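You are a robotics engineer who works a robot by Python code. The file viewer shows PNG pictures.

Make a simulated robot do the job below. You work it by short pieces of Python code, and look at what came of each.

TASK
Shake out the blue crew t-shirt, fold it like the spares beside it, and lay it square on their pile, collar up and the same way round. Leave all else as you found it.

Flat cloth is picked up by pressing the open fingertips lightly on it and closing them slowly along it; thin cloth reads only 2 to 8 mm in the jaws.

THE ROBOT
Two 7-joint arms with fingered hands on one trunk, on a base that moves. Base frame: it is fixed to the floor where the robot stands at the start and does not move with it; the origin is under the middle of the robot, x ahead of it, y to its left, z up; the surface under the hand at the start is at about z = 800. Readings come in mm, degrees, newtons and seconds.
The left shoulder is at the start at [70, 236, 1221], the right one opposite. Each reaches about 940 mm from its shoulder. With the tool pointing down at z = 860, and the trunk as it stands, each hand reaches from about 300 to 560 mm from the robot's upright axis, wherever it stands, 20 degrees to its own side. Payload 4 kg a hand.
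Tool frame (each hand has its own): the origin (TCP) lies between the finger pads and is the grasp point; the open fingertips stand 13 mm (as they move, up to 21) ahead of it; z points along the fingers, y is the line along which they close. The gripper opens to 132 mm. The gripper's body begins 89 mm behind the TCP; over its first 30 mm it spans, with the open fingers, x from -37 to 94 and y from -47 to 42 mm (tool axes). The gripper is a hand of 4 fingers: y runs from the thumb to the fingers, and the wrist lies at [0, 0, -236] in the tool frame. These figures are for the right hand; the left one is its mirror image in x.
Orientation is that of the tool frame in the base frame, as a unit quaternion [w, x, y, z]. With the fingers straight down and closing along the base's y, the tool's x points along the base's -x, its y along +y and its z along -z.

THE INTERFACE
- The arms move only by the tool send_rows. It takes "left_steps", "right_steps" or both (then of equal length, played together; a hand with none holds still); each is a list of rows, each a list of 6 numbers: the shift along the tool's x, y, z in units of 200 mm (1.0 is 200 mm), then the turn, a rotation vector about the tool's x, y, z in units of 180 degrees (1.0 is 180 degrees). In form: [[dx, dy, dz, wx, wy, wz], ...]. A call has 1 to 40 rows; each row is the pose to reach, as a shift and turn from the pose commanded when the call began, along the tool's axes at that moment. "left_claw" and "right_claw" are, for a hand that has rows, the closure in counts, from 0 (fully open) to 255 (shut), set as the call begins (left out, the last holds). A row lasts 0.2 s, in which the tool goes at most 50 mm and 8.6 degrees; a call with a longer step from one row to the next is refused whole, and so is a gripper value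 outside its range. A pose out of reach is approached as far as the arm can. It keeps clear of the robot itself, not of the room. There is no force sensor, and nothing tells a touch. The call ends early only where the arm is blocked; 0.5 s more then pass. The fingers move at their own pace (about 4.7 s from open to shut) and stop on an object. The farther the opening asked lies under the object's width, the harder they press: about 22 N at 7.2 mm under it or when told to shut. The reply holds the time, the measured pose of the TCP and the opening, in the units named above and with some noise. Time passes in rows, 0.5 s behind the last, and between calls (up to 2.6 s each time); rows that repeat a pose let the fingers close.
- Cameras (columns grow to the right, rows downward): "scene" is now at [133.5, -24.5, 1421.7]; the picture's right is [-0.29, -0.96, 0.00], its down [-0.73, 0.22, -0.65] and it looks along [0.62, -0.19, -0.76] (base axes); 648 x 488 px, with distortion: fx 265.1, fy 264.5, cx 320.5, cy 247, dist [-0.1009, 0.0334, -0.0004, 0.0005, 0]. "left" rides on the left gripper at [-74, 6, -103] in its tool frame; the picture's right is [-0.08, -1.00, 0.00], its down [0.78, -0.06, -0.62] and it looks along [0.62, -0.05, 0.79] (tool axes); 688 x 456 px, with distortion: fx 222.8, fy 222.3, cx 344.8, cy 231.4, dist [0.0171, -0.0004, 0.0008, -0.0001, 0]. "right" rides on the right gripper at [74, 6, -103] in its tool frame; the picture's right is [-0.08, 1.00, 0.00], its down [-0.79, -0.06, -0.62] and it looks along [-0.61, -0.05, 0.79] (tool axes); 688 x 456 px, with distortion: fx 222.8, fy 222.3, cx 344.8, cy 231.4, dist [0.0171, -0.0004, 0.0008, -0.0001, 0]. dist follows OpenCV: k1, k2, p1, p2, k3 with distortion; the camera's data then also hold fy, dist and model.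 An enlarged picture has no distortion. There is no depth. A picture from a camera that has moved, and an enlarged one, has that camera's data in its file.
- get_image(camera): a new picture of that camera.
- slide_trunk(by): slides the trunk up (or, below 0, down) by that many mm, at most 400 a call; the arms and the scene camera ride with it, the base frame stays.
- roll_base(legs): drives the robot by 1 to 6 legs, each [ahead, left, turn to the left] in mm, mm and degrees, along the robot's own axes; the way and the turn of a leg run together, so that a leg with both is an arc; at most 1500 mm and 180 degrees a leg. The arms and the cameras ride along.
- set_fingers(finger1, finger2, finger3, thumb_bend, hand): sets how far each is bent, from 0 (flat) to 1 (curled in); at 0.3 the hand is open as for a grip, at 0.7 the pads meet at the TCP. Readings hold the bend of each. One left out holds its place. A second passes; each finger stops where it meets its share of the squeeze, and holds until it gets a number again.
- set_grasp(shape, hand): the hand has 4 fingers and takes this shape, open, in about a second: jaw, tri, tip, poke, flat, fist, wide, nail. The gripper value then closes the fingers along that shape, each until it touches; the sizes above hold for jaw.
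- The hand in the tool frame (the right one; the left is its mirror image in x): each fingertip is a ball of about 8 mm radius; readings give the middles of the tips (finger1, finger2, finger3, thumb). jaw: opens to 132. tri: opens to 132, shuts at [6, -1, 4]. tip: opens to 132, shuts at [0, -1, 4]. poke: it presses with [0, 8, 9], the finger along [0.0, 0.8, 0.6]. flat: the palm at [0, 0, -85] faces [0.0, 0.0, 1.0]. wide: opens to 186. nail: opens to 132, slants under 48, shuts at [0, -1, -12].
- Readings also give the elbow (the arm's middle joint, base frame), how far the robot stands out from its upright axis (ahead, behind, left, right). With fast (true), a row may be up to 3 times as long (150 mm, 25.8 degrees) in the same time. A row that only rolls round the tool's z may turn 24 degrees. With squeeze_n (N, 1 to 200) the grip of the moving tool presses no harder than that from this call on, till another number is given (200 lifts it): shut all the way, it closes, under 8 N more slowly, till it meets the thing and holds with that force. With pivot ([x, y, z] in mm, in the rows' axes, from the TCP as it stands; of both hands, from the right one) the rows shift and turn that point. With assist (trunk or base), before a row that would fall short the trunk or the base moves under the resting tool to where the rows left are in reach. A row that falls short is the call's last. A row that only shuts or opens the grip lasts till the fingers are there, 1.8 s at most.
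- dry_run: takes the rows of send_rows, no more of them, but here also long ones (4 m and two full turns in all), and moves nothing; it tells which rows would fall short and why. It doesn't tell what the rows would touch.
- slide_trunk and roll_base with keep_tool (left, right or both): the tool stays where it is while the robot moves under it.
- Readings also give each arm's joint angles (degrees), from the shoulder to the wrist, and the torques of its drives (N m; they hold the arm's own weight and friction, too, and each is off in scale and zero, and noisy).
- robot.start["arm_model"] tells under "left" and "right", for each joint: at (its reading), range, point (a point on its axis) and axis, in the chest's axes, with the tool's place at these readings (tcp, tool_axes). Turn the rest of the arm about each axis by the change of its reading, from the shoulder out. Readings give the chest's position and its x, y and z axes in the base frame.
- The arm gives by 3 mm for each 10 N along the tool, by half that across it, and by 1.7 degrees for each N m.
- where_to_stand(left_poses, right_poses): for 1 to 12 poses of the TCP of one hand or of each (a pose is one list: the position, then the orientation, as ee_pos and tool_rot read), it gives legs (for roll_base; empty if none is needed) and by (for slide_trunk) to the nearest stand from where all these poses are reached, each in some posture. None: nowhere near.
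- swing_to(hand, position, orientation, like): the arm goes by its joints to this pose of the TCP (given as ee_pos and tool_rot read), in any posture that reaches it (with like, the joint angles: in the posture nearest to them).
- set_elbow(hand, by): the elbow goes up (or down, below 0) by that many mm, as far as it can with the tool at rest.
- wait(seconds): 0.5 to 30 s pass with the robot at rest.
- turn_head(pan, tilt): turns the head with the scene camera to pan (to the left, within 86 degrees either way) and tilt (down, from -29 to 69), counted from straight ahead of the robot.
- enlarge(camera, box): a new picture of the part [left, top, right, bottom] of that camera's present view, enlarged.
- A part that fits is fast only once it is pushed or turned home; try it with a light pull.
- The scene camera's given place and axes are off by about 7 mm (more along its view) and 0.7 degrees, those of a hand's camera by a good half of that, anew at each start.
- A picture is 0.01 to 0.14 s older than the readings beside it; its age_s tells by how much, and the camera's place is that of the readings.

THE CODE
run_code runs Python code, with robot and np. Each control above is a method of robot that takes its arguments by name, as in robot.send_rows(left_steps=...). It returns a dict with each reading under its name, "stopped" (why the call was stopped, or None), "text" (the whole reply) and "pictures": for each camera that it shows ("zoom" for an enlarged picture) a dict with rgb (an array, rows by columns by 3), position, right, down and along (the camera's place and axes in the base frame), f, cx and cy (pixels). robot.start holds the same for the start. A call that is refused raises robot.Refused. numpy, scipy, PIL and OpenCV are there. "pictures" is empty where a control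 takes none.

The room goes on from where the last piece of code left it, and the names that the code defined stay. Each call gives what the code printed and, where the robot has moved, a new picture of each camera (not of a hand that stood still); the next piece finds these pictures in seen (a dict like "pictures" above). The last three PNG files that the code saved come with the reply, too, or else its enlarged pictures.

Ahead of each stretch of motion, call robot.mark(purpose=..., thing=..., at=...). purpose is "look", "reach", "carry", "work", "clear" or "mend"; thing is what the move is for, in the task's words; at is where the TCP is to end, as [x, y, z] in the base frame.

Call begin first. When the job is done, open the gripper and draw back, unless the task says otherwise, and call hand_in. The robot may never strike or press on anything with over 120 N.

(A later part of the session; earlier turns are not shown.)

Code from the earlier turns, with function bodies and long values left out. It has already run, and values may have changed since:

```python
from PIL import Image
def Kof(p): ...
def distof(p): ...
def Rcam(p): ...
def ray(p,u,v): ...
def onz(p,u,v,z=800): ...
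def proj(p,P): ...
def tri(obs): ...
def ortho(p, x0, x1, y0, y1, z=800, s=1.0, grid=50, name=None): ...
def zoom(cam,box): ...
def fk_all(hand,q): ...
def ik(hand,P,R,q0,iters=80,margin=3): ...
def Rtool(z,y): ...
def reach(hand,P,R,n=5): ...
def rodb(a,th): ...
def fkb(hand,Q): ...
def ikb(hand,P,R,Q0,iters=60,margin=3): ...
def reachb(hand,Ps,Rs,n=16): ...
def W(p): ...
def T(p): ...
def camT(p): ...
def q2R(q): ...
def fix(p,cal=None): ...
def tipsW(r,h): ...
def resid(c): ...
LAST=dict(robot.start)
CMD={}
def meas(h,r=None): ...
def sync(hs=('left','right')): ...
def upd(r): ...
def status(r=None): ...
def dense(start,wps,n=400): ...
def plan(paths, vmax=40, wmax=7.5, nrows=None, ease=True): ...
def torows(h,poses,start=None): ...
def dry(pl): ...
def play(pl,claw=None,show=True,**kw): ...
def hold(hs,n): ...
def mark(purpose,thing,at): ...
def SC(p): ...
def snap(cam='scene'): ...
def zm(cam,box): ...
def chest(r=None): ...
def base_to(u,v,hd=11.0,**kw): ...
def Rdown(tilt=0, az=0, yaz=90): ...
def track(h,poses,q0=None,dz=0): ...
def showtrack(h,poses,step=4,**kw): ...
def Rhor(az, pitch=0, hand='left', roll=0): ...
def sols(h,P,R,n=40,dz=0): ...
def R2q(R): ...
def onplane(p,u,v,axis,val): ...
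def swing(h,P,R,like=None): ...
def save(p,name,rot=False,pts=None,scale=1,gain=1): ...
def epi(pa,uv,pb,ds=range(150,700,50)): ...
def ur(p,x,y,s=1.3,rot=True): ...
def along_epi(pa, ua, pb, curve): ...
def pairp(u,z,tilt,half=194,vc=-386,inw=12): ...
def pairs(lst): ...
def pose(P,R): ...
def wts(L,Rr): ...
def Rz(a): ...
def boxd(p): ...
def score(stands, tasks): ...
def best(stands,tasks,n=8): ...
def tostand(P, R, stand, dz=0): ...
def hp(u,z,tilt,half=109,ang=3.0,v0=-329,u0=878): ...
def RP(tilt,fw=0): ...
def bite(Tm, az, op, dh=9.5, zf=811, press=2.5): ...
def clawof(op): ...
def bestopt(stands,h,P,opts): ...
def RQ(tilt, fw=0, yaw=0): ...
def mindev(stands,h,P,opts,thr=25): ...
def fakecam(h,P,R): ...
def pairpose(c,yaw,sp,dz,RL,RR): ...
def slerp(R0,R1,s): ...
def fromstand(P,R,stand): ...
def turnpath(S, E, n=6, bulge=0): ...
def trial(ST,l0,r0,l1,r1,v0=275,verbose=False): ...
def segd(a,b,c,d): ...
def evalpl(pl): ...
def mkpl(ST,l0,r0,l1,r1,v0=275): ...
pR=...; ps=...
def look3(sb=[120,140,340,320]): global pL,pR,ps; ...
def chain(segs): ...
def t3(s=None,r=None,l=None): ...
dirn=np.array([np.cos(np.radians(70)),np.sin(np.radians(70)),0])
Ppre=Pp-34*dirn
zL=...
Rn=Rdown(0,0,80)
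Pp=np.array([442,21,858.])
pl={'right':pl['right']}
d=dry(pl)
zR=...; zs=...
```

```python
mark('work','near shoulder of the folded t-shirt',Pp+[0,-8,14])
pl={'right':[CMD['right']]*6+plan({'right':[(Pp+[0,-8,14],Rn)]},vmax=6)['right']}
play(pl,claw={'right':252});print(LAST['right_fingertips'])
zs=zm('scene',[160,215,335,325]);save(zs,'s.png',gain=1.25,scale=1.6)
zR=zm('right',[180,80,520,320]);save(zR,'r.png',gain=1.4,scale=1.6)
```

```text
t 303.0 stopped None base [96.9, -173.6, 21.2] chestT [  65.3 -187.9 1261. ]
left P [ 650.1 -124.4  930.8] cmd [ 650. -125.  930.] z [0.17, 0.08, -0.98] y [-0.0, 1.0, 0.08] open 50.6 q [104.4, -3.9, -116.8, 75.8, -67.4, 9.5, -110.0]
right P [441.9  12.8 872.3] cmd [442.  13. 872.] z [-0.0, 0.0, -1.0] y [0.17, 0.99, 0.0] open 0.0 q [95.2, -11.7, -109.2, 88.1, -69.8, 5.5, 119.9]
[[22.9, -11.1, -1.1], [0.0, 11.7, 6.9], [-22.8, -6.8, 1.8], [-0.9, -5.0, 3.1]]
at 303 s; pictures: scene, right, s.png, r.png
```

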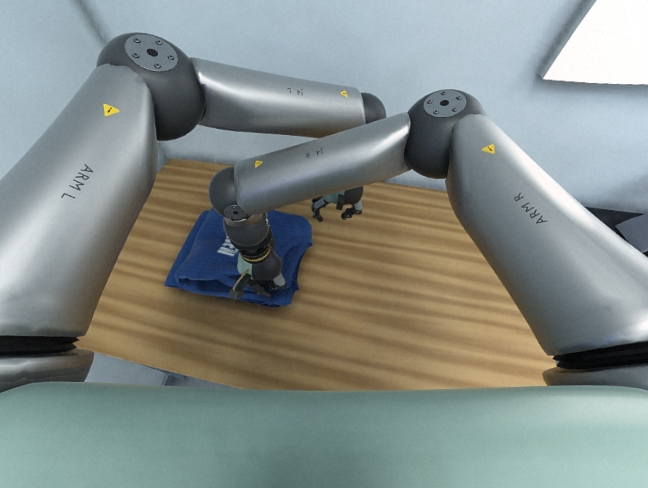

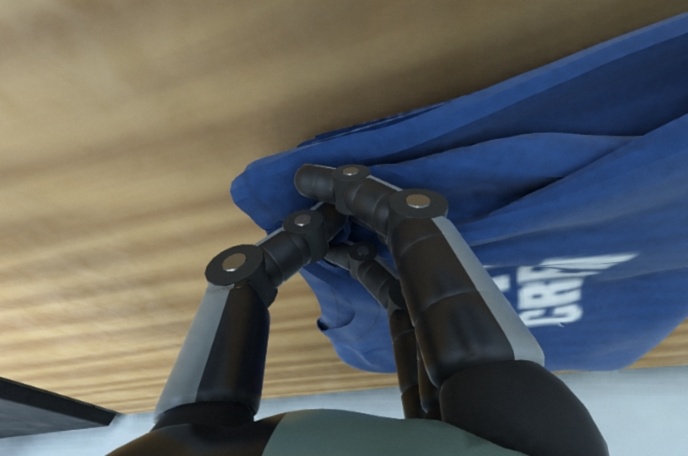

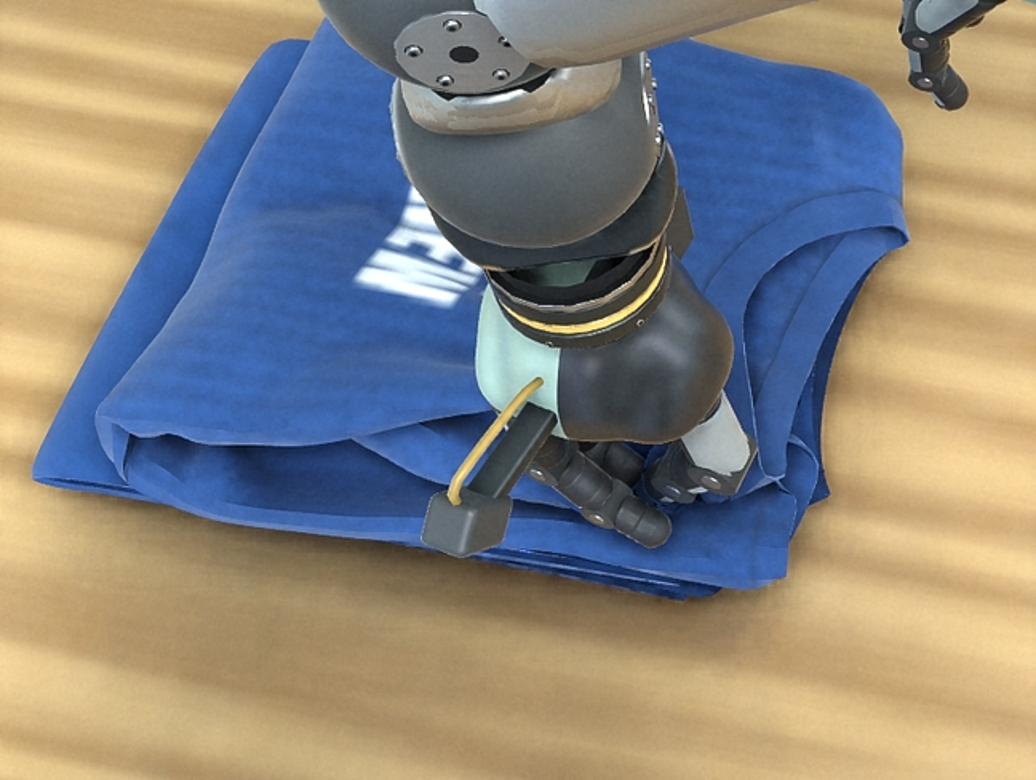

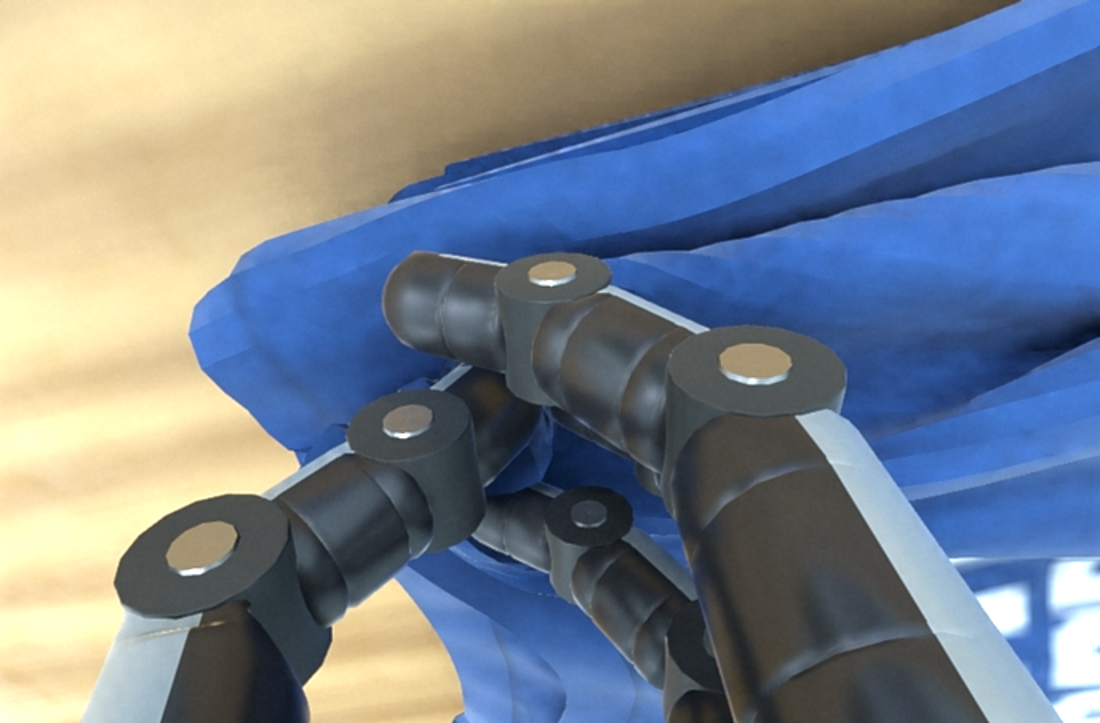

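```python
Pq=np.array([435,-29,871.])
mark('work','near shoulder of the folded t-shirt',Pq)
pl=plan({'right':[(Pq,Rdown(5,90,84))]},vmax=9);d=dry(pl)
if 'every row is in reach' in d['text']:
    play(pl);print(LAST['right_fingertips'])
    look3([150,185,340,325])
    zR=zm('right',[180,60,688,400]);save(zR,'r.png',gain=1.4,scale=1.6)
    save(ps,'s.png',gain=1.2,scale=1.8);Image.open('o2.png').save('o3.png')
```

```text
every row is in reach
right fingertips at the last pose, as now bent (base frame): [[411.0, 41.0, 871.0], [432.0, 67.0, 865.0], [456.0, 49.0, 868.0], [433.0, 50.0, 868.0]]
t 304.7 stopped None base [96.9, -173.6, 21.2] chestT [  65.4 -188.4 1260.7]
left P [ 650.1 -124.7  930.8] cmd [ 650. -125.  930.] z [0.17, 0.08, -0.98] y [-0.0, 1.0, 0.08] open 50.6 q [104.5, -3.9, -116.8, 75.8, -67.4, 9.5, -110.0]
right P [435.6 -29.5 870.8] cmd [435. -29. 871.] z [0.0, 0.08, -1.0] y [0.11, 0.99, 0.08] open 0.0 q [95.6, -1.5, -109.7, 102.3, -65.1, -0.8, 119.4]
[[22.9, -11.1, -1.1], [0.0, 11.7, 6.9], [-22.8, -6.8, 1.8], [-0.9, -5.0, 3.1]]
at 305 s; pictures: scene, right, r.png, s.png, o3.png
```

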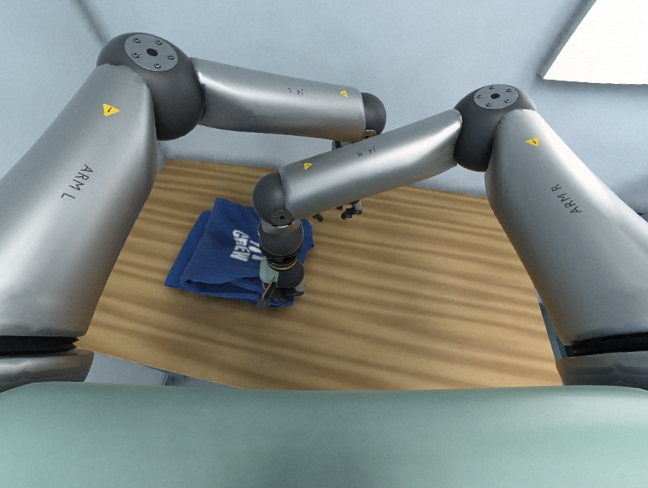

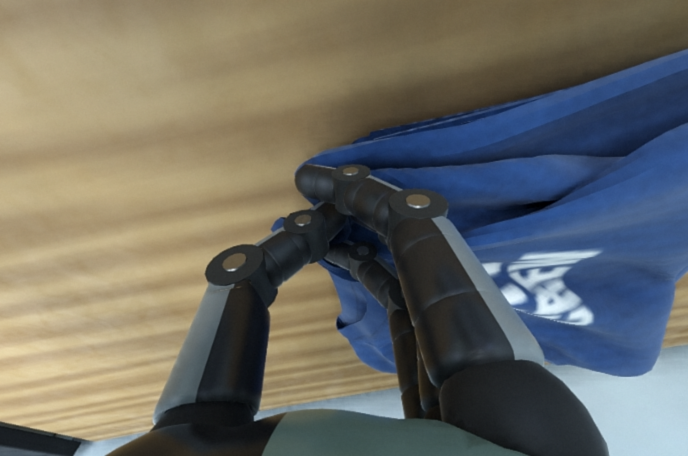

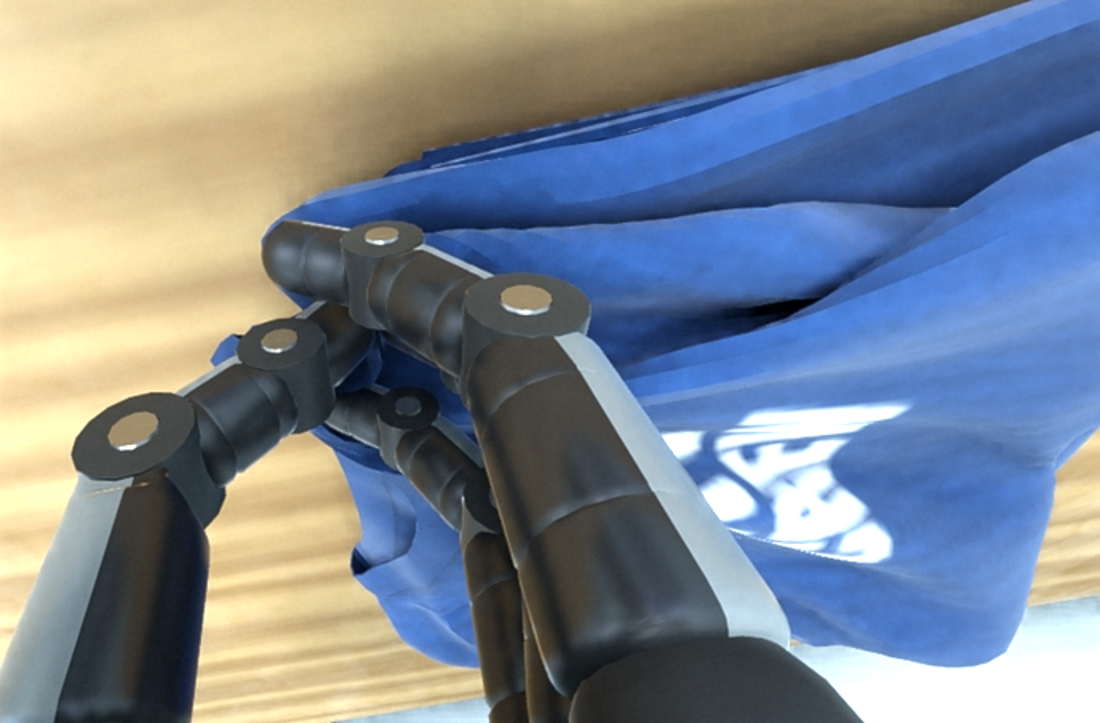

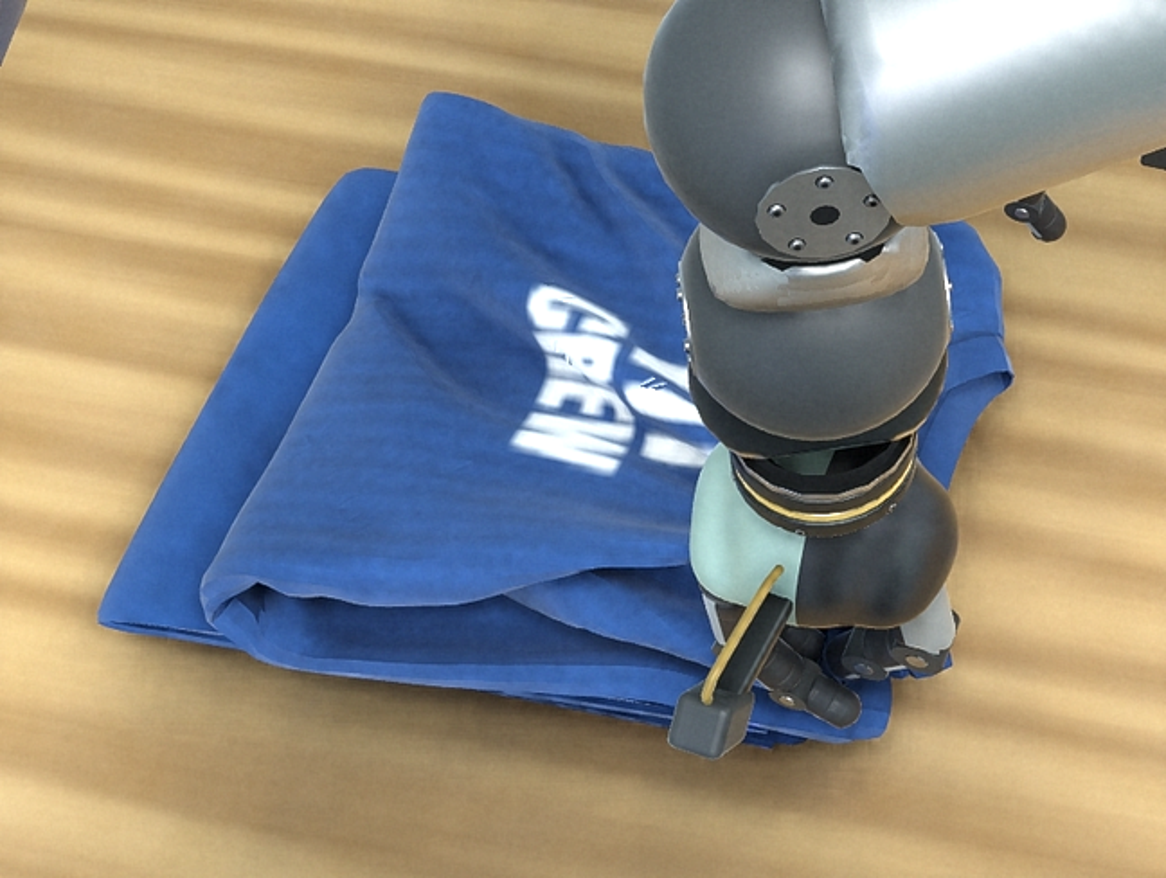

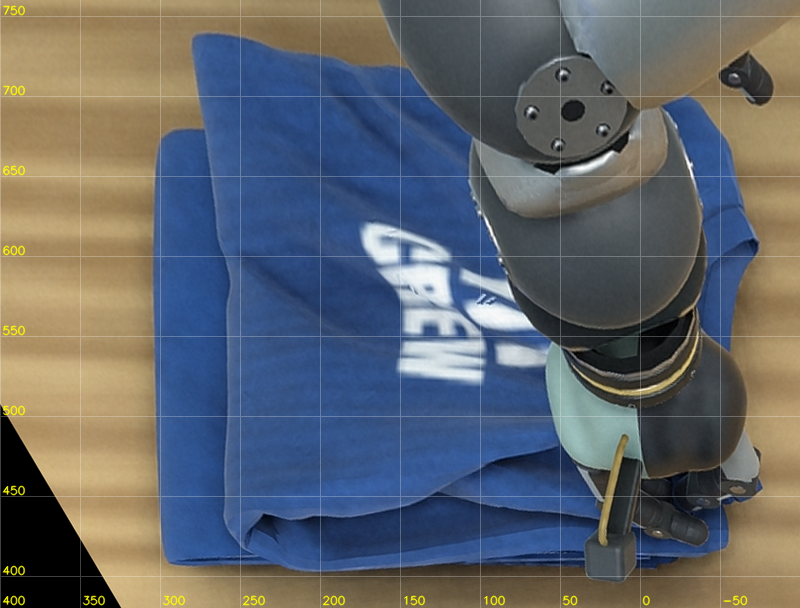

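```python
Pq=np.array([434,-12,864.])
mark('work','near shoulder of the folded t-shirt',Pq)
play(plan({'right':[(Pq,Rdown(5,90,84))]},vmax=8),show=False)
mark('clear','folded blue crew t-shirt',Pq)
r=upd(robot.set_fingers(hand='right',finger1=0.64,finger2=0.56,finger3=0.64,thumb_bend=0.48))
status();print(LAST['right_fingertips'])
look3([150,185,340,325])
zR=zm('right',[160,60,600,400]);save(zR,'r.png',gain=1.4,scale=1.6)
save(ps,'s.png',gain=1.2,scale=1.8);Image.open('o2.png').save('o3.png');print(LAST['right_fingertips'])
```

```text
t 307.4 stopped None base [96.9, -173.6, 21.2] chestT [  65.4 -188.3 1260.8]
left P [ 650.1 -124.7  930.8] cmd [ 650. -125.  930.] z [0.17, 0.08, -0.98] y [-0.0, 1.0, 0.08] open 50.6 q [104.5, -3.9, -116.8, 75.8, -67.4, 9.5, -110.0]
right P [433.9 -12.7 864.2] cmd [434. -12. 864.] z [-0.0, 0.08, -1.0] y [0.11, 0.99, 0.08] open 45.1 q [94.5, -4.3, -109.8, 98.7, -65.1, -0.5, 118.8]
[[22.9, 12.9, 4.3], [0.0, 30.0, 5.2], [-23.0, 15.3, 5.1], [0.1, -41.3, 4.0]]
[[22.9, 12.9, 4.3], [0.0, 30.0, 5.2], [-23.0, 15.3, 5.1], [0.1, -41.3, 4.0]]
at 308 s; pictures: scene, right, r.png, s.png, o3.png
```

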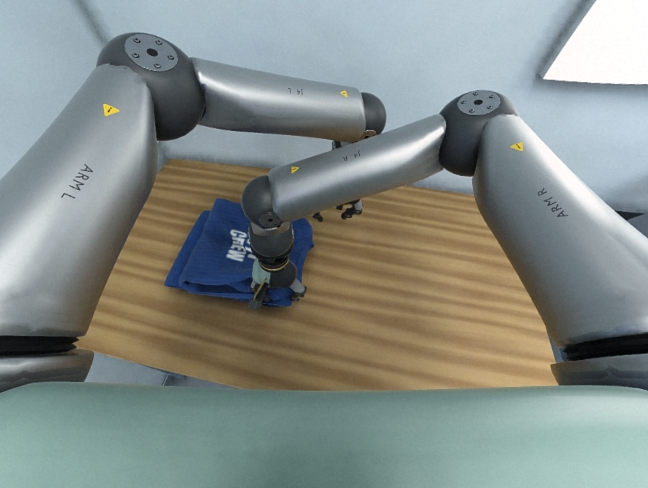

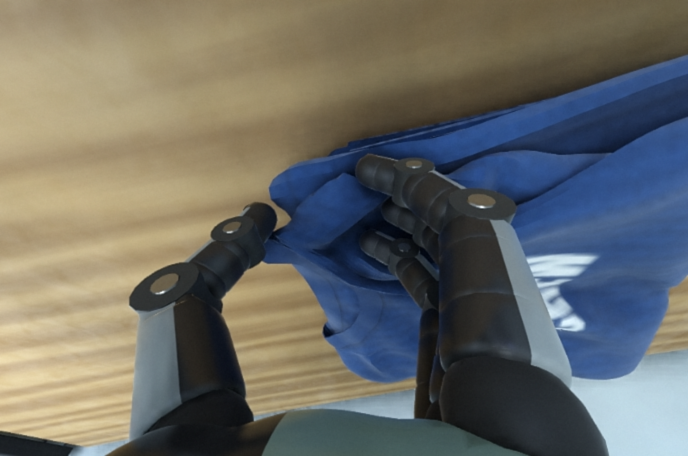

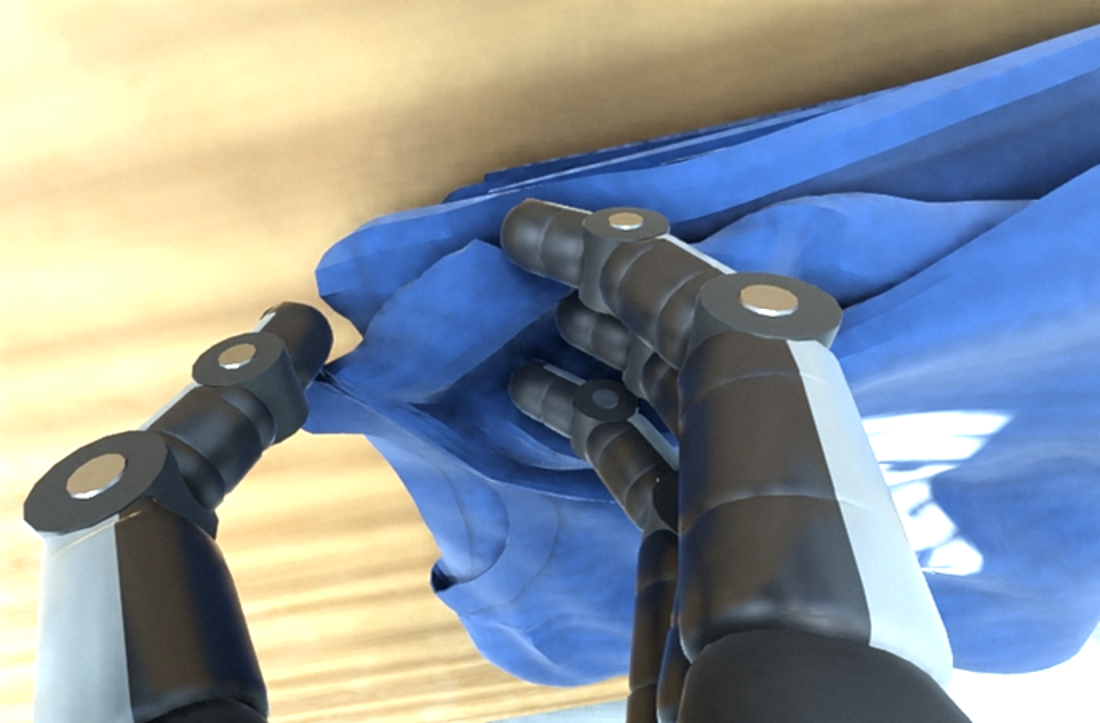

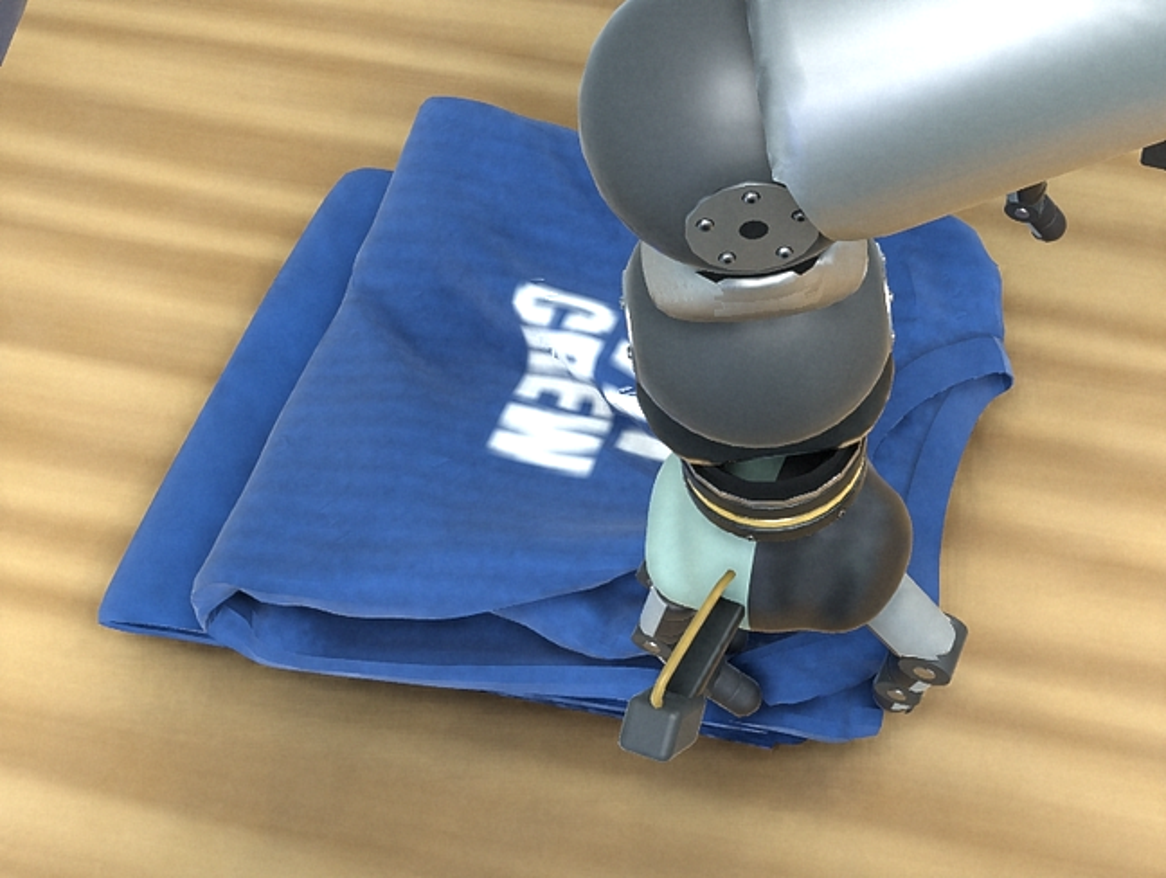

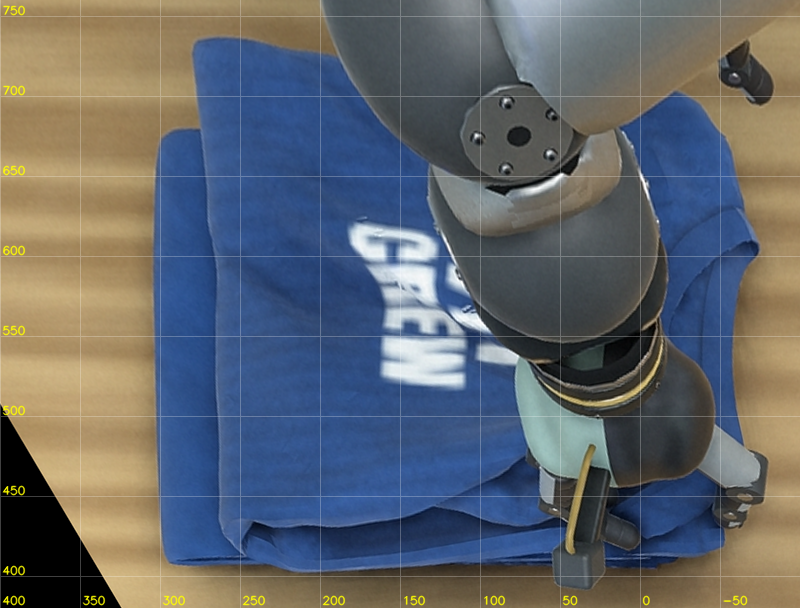

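```python
Pq=np.array([415,-135,950.])
pl=plan({'right':[([432,-22,892],Rdown(5,90,84)),(Pq,Rdown(10,60,86))]},vmax=30);d=dry(pl)
if 'every row is in reach' in d['text']:
    mark('clear','folded blue crew t-shirt',Pq)
    play(pl)
    look3([155,190,325,318])
    zs=ps;save(zs,'s.png',gain=1.25,scale=2)
    zR=zm('right',[388,30,688,330]);save(zR,'r.png',gain=1.4,scale=1.6)
    zL=zm('left',[0,70,320,380])
    ortho(zs,380,760,-110,350,z=852,s=2,name='o3.png')
```

```text
every row is in reach
right fingertips at the last pose, as now bent (base frame): [[408.0, -38.0, 946.0], [430.0, -23.0, 950.0], [454.0, -34.0, 949.0], [439.0, -98.0, 939.0]]
t 309.8 stopped None base [96.9, -173.6, 21.2] chestT [  65.2 -188.5 1258.7]
left P [ 650.3 -125.   930.7] cmd [ 650. -125.  930.] z [0.17, 0.08, -0.98] y [-0.0, 1.0, 0.08] open 50.6 q [104.6, -3.9, -116.7, 75.8, -67.5, 9.6, -110.0]
right P [ 415.  -136.1  950.2] cmd [ 415. -135.  950.] z [0.09, 0.15, -0.98] y [0.06, 0.99, 0.16] open 52.4 q [104.7, 17.2, -103.7, 132.6, -69.4, -5.1, 128.1]
at 310 s; pictures: scene, right, s.png, r.png, o3.png
```

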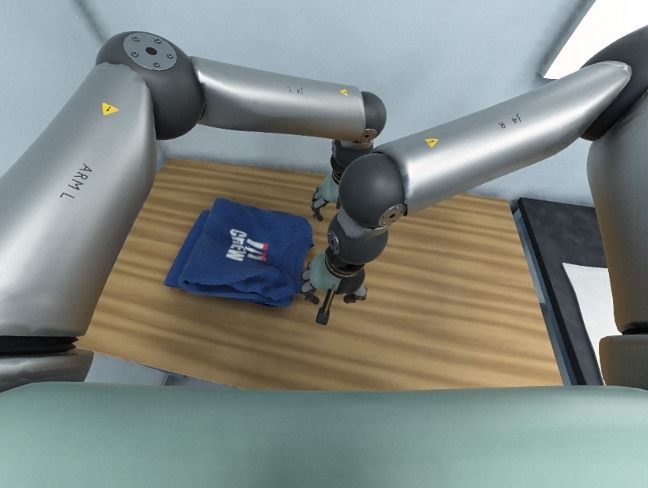

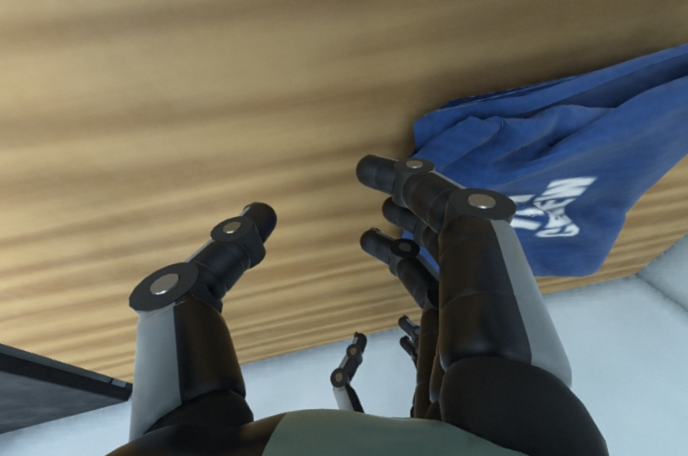

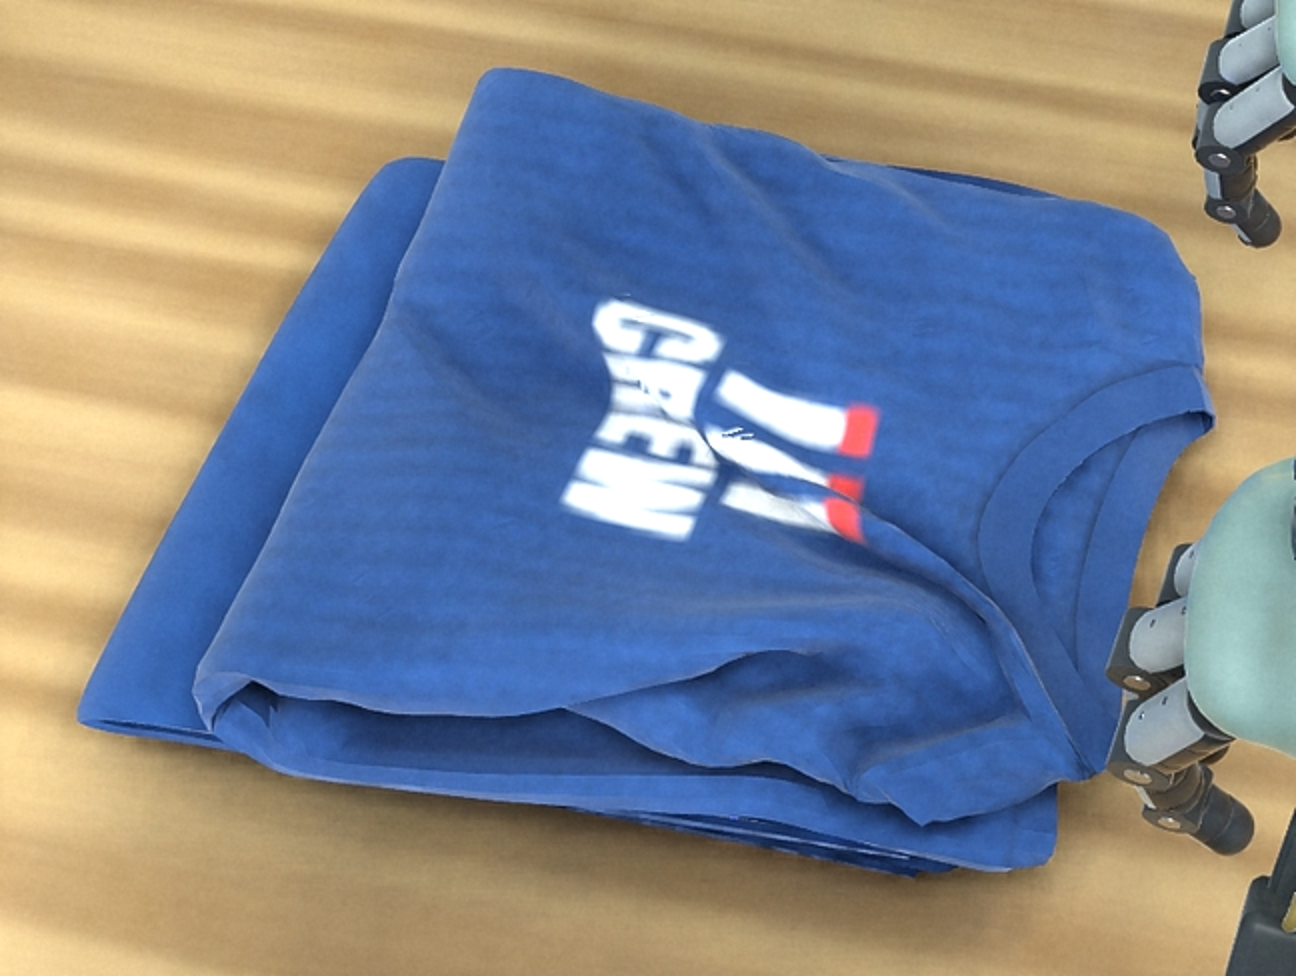

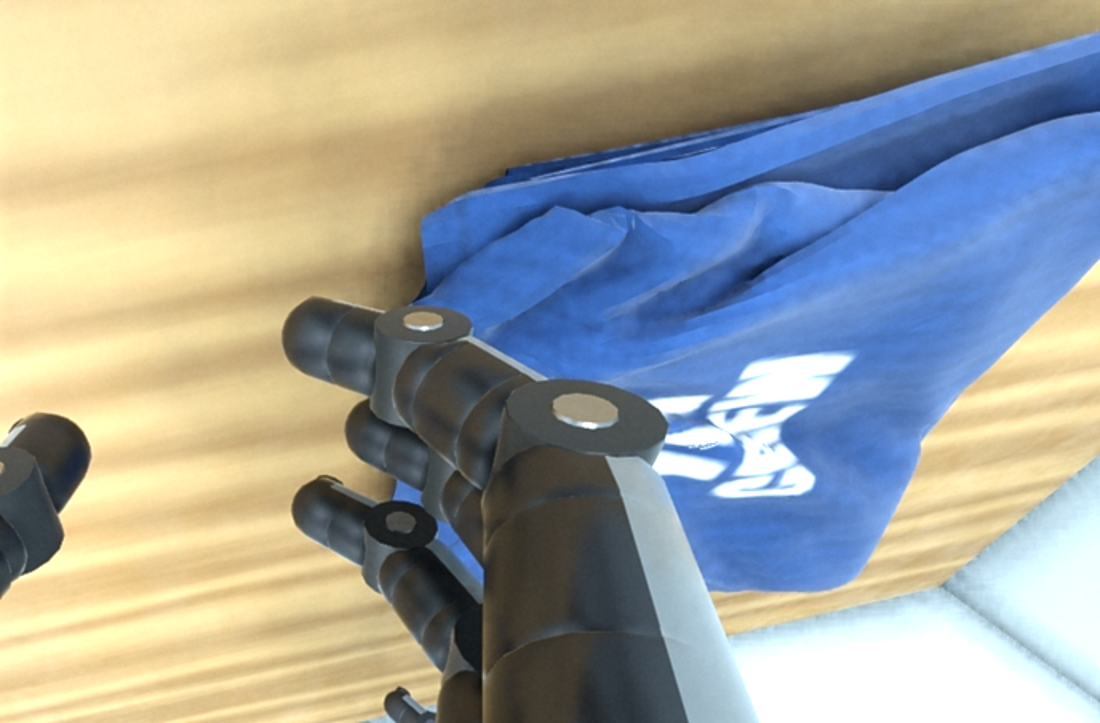

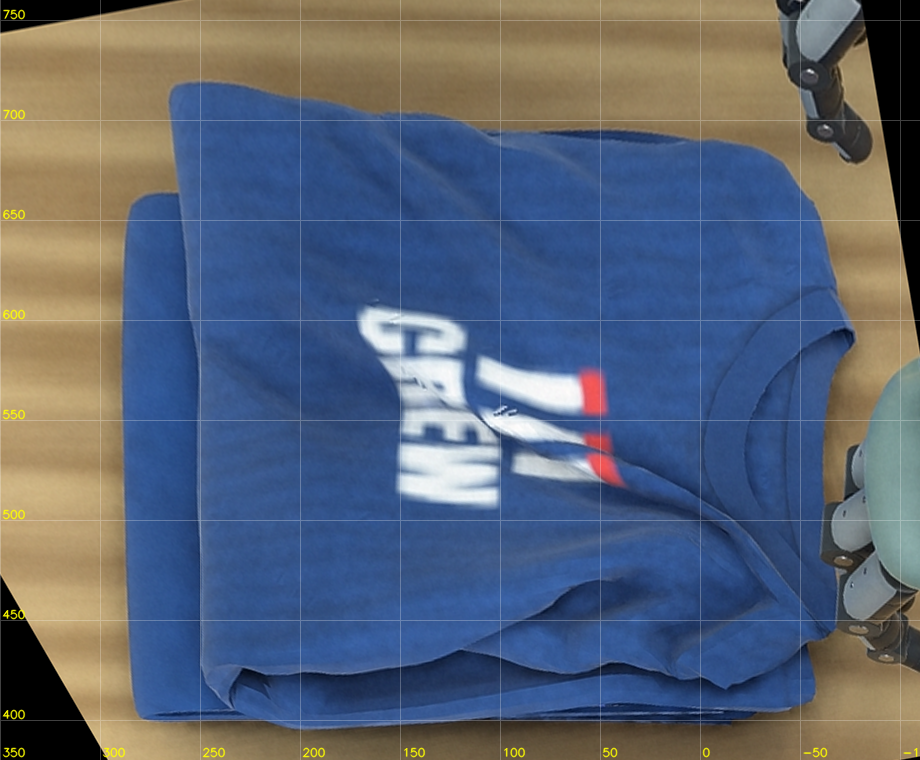

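```python
save(zL,'l.png',gain=1.5,scale=1.6)
print('far fold',t3((495,72),(845,583)));print('W',t3((562,503),(855,354)),t3((688,542),(750,360)));print('C',t3((610,300),(808,492)))
print('near shoulder',t3((922,823),(556,207)))
def RV(tv=0,tu=0,yaz=90):
    # fingers tilted toward +v by tv and toward +u by tu
    return Rdown(np.hypot(tv,tu),np.degrees(np.arctan2(tv,tu)),yaz)
stands=[(u,v,h,t) for u in (60,90) for v in (-100,-60,-20,20) for h in (0,10,20) for t in (40,)]
tasks=dict(right=[([440,235,862],RV(-10,5)),([440,330,862],RV(-10,5)),([430,30,862],RV(10,10))],left=[([660,235,862],RV(-15,10)),([660,330,862],RV(-25,10)),([690,-10,862],RV(0,10))])
best(stands,tasks,12)
```

```text
far fold ([677.0, 234.0, 891.0], [3.7, 3.7])
W ([495.0, 138.0, 876.0], [5.1, 5.1]) ([491.0, 93.0, 870.0], [5.2, 5.2])
C ([574.0, 149.0, 888.0], [6.5, 6.5])
near shoulder ([404.0, -18.0, 872.0], [3.8, 3.8])
(60, -100, 0, 40) -99 {'right': [-99.0, -99.0, 119.0], 'left': [133.0, 76.0, 113.0]}
(60, -100, 10, 40) -99 {'right': [-99.0, -99.0, 130.0], 'left': [97.0, 45.0, 72.0]}
(60, -100, 20, 40) -99 {'right': [-99.0, -99.0, 130.0], 'left': [58.0, 8.0, -99.0]}
(60, -60, 0, 40) -99 {'right': [-99.0, -99.0, 119.0], 'left': [144.0, 94.0, 101.0]}
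(60, -60, 10, 40) -99 {'right': [-99.0, -99.0, 123.0], 'left': [107.0, 62.0, 60.0]}
(60, -60, 20, 40) -99 {'right': [-99.0, -99.0, 116.0], 'left': [67.0, 24.0, -99.0]}
(60, -20, 0, 40) -99 {'right': [-99.0, -99.0, 119.0], 'left': [151.0, 110.0, 87.0]}
(60, -20, 10, 40) -99 {'right': [-99.0, -99.0, 116.0], 'left': [113.0, 76.0, 47.0]}
(60, -20, 20, 40) -99 {'right': [-99.0, -99.0, 102.0], 'left': [73.0, 38.0, -99.0]}
(60, 20, 0, 40) -99 {'right': [-99.0, -99.0, 119.0], 'left': [156.0, 124.0, 71.0]}
(60, 20, 10, 40) -99 {'right': [-99.0, -99.0, 109.0], 'left': [117.0, 89.0, -99.0]}
(60, 20, 20, 40) -99 {'right': [150.0, -99.0, 89.0], 'left': [76.0, 50.0, -99.0]}
at 310 s; pictures: l.png
```

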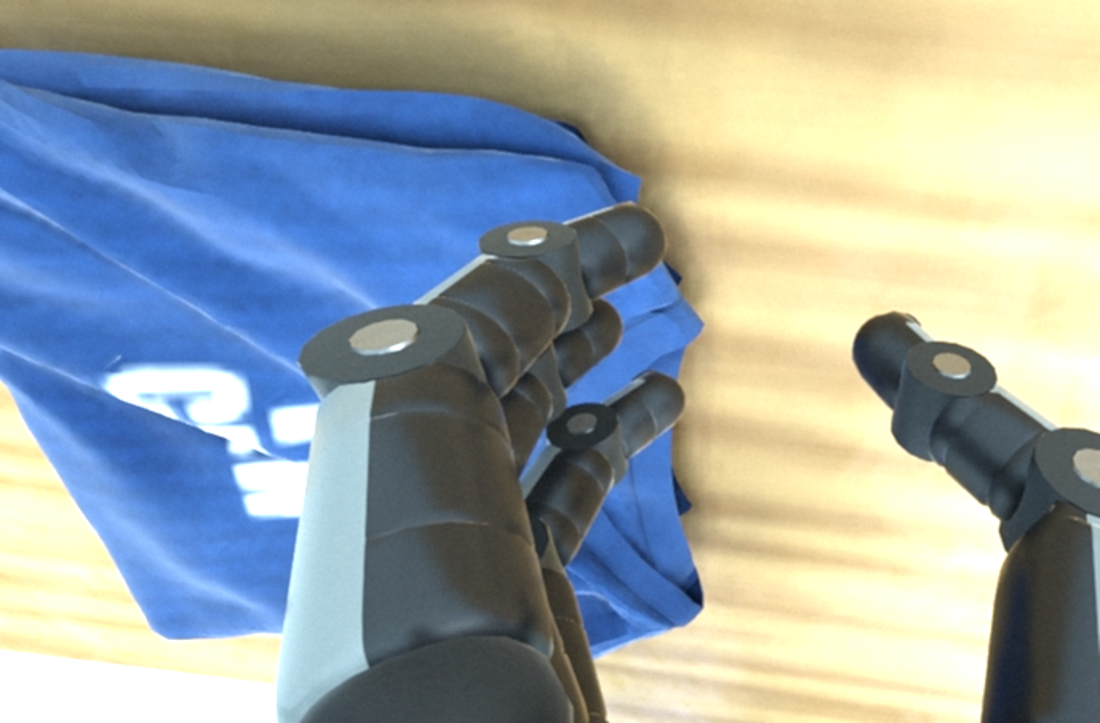

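```python
print('near fold',t3((200,680),None,(165,638)),'C',t3((595,325),None,(108,380)),'W',t3((562,503),None,(248,515)),'near collar',t3((1098,778),None,(700,612)),'far collar',t3((1213,420),None,(702,325)))
Rs=RV(-38,0)
wpre=[([625,60,965],RV(-8,8)),([570,270,950],RV(-30,3)),([545,300,878],Rs)]
rest=[([545,285,865],Rs),([545,222,865],Rs),([545,280,866],Rs),([545,340,866],Rs)]
pl=plan({'left':wpre+rest},vmax=45);d=dry(pl);showtrack('left',pl['left'],3)
```

```text
near fold ([412.0, 226.0, 882.0], [0.5, 0.5]) C ([581.0, 159.0, 877.0], [5.0, 5.0]) W ([505.0, 143.0, 871.0], [3.2, 3.2]) near collar ([443.0, -67.0, 850.0], [0.5, 0.5]) far collar ([610.0, -70.0, 827.0], [3.4, 3.4])
every row is in reach
left fingertips at the last pose, as now bent (base frame): [[487.0, 471.0, 836.0], [463.0, 476.0, 829.0], [442.0, 461.0, 837.0], [473.0, 420.0, 875.0]]
0 [ 648.8 -110.9  934.3] [ 104.9   -1.2 -116.7   77.5  -66.8    9.6 -111. ] err 0.0 0.0 elbow [ 429.2   79.7 1334.1]
3 [635.3  -1.6 960.2] [ 108.3   20.7 -116.4   90.8  -62.3   11.1 -119.3] err 0.0 0.0 elbow [ 390.   207.  1350.5]
6 [613.7 119.  964.1] [ 109.6   40.5 -119.7   91.9  -58.    19.9 -136. ] err 0.1 0.0 elbow [ 320.4  304.6 1338.4]
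9 [582.  241.9 955.5] [ 109.    51.2 -126.3   77.7  -58.1   39.1 -158.3] err 0.1 0.0 elbow [ 272.3  346.6 1318.3]
12 [545.2 299.8 882.1] [  98.1   48.3 -137.5   58.6  -47.4   62.2 -168.3] err 0.1 0.0 elbow [ 290.8  340.1 1270.6]
15 [545.  246.6 865.6] [  95.5   50.7 -129.7   67.9  -47.    52.9 -163.1] err 0.0 0.0 elbow [ 281.   347.  1261.4]
18 [545. 340. 866.] [  93.    43.9 -143.7   45.6  -41.    72.9 -169. ] err 0.0 0.0 elbow [ 309.8  325.7 1247.3]
18 [545. 340. 866.] [  93.    43.9 -143.7   45.6  -41.    72.9 -169. ] err 0.0 0.0 elbow [ 309.8  325.7 1247.3]
max err 0.1265489414975211 0.019232564365782887
at 310 s; pictures: scene
```

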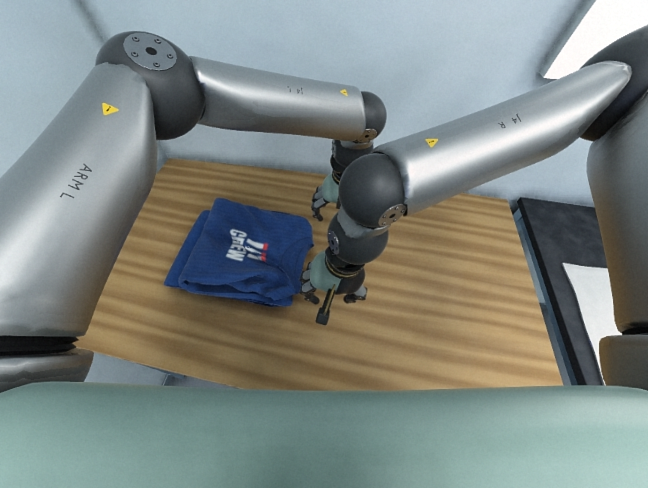

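```python
wpre=[([625,50,965],RV(-8,8)),([572,225,955],RV(-30,3)),([545,268,892],Rs)]
pl=plan({'left':wpre},vmax=45);d=dry(pl)
if 'every row is in reach' in d['text']:
    mark('reach','fold of the folded t-shirt',wpre[-1][0])
    play(pl,claw={'left':clawof(70)});print(LAST['left_fingertips'],[T(x).round() for x in tipsW(LAST,'left')])
    zs=zm('scene',[140,180,300,315]);save(zs,'s.png',gain=1.25,scale=1.6)
    zL=zm('left',[170,60,620,420]);save(zL,'l.png',gain=1.4,scale=1.7)
```

```text
every row is in reach
left fingertips at the last pose, as now bent (base frame): [[501.0, 400.0, 862.0], [476.0, 406.0, 855.0], [456.0, 391.0, 863.0], [487.0, 350.0, 901.0]]
t 313.3 stopped None base [96.9, -173.6, 21.2] chestT [  64.4 -186.7 1258.9]
left P [545.5 267.6 892.8] cmd [545. 268. 892.] z [0.0, -0.62, -0.79] y [-0.0, 0.79, -0.62] open 69.3 q [98.5, 51.5, -129.5, 65.9, -53.6, 55.1, -167.9]
right P [ 414.8 -134.9  950. ] cmd [ 415. -135.  950.] z [0.09, 0.15, -0.98] y [0.06, 0.99, 0.16] open 52.4 q [104.7, 17.3, -103.8, 132.5, -69.3, -5.1, 128.0]
[[-23.7, 43.2, 5.0], [0.3, 43.1, 5.4], [22.6, 42.9, 4.8], [0.8, -44.0, 4.3]] [array([569., 299., 862.]), array([545., 298., 862.]), array([523., 298., 863.]), array([545., 230., 916.])]
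at 313 s; pictures: scene, left, s.png, l.png
```

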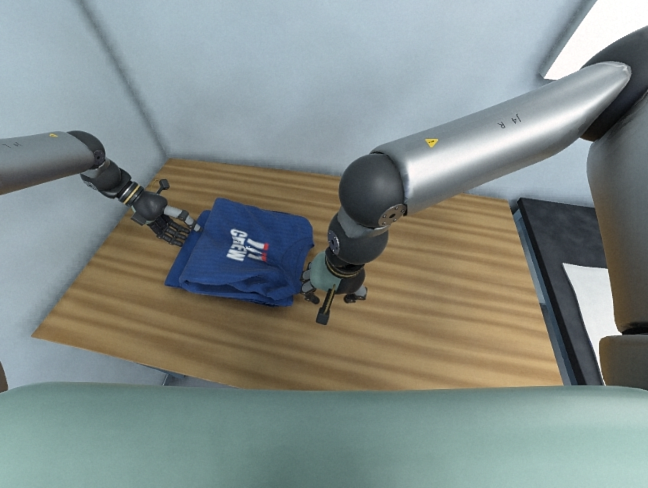

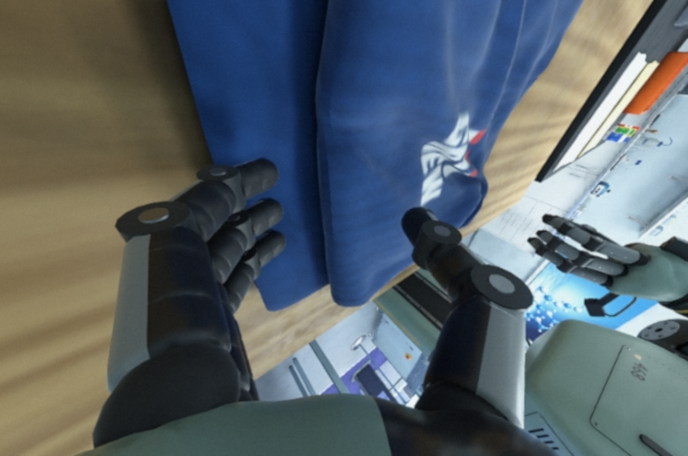

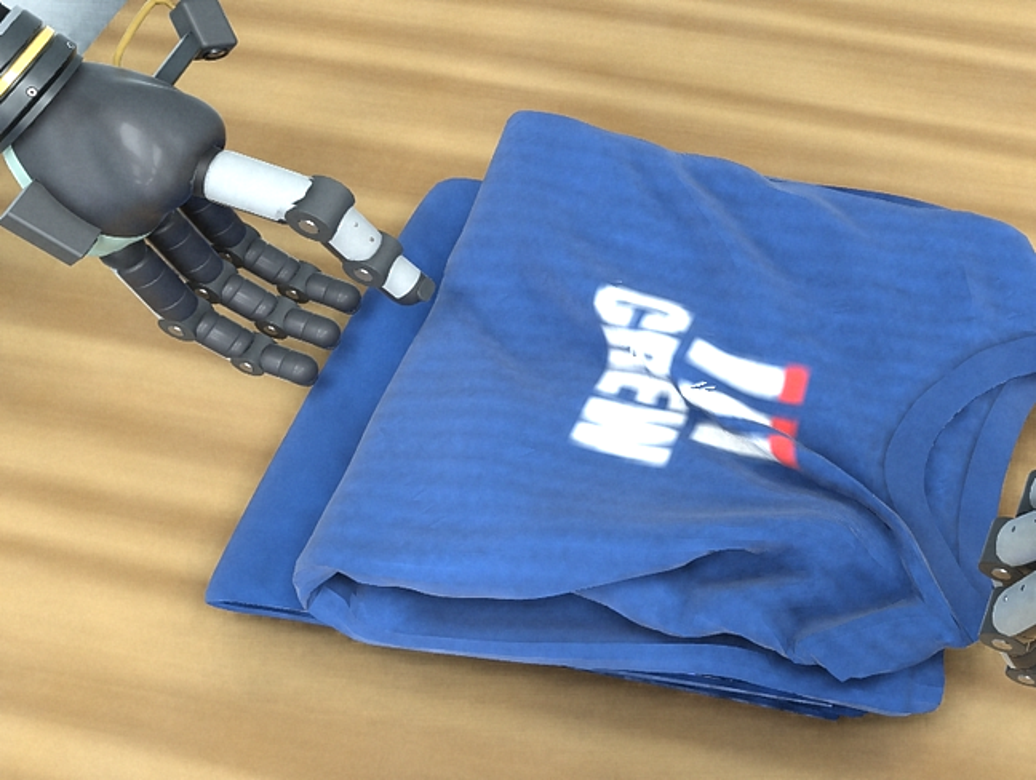

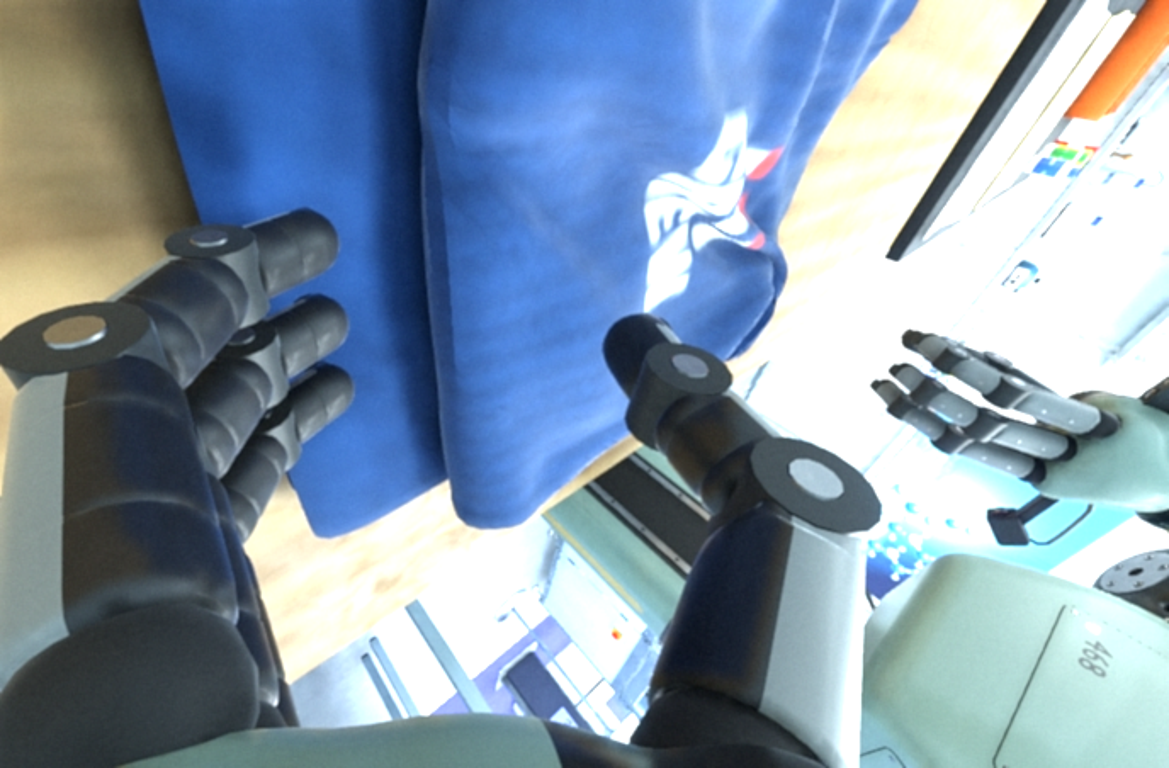

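```python
def line2(p,a,b,sc):
    # plane through the camera and an image line
    n=np.cross(ray(p,a[0]/sc,a[1]/sc),ray(p,b[0]/sc,b[1]/sc));return n/np.linalg.norm(n),np.array(p['position'],float)
def meet(l1,l2,u):
    A=np.array([l1[0],l2[0],[1,0,0]]);return np.linalg.solve(A,[l1[0]@l1[1],l2[0]@l2[1],u])
lS=line2(zs,(430,305),(335,490),1.6);lL=line2(zL,(420,140),(443,440),1.7)
print('fold',[meet(lS,lL,u).round() for u in (480,545,580)])
sS=line2(zs,(385,260),(250,500),1.6);sL=line2(zL,(142,0),(198,220),1.7)
print('spare edge',[meet(sS,sL,u).round() for u in (480,545,600)])
print(zL['position'],'near corner',tri([(zs,300/1.6,570/1.6),(zL,505/1.7,525/1.7)]),'spare corner',tri([(zs,207/1.6,598/1.6),(zL,322/1.7,536/1.7)]))
for z in (835,845,855,865): print(z,onz(zL,425/1.7,220/1.7,z).round())
```

```text
fold [array([480., 250., 851.]), array([545., 255., 847.]), array([580., 257., 845.])]
spare edge [array([480., 316., 812.]), array([545., 315., 815.]), array([600., 313., 818.])]
[619.9 336.9 971.1] near corner (array([413.1, 228.1, 878.6]), array([0.5, 0.5])) spare corner (array([410.3, 300.3, 829.6]), array([3.3, 3.3]))
835 [556. 249. 835.]
845 [561. 255. 845.]
855 [566. 262. 855.]
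865 [570. 268. 865.]
at 313 s; pictures: none, as the robot has not moved
```

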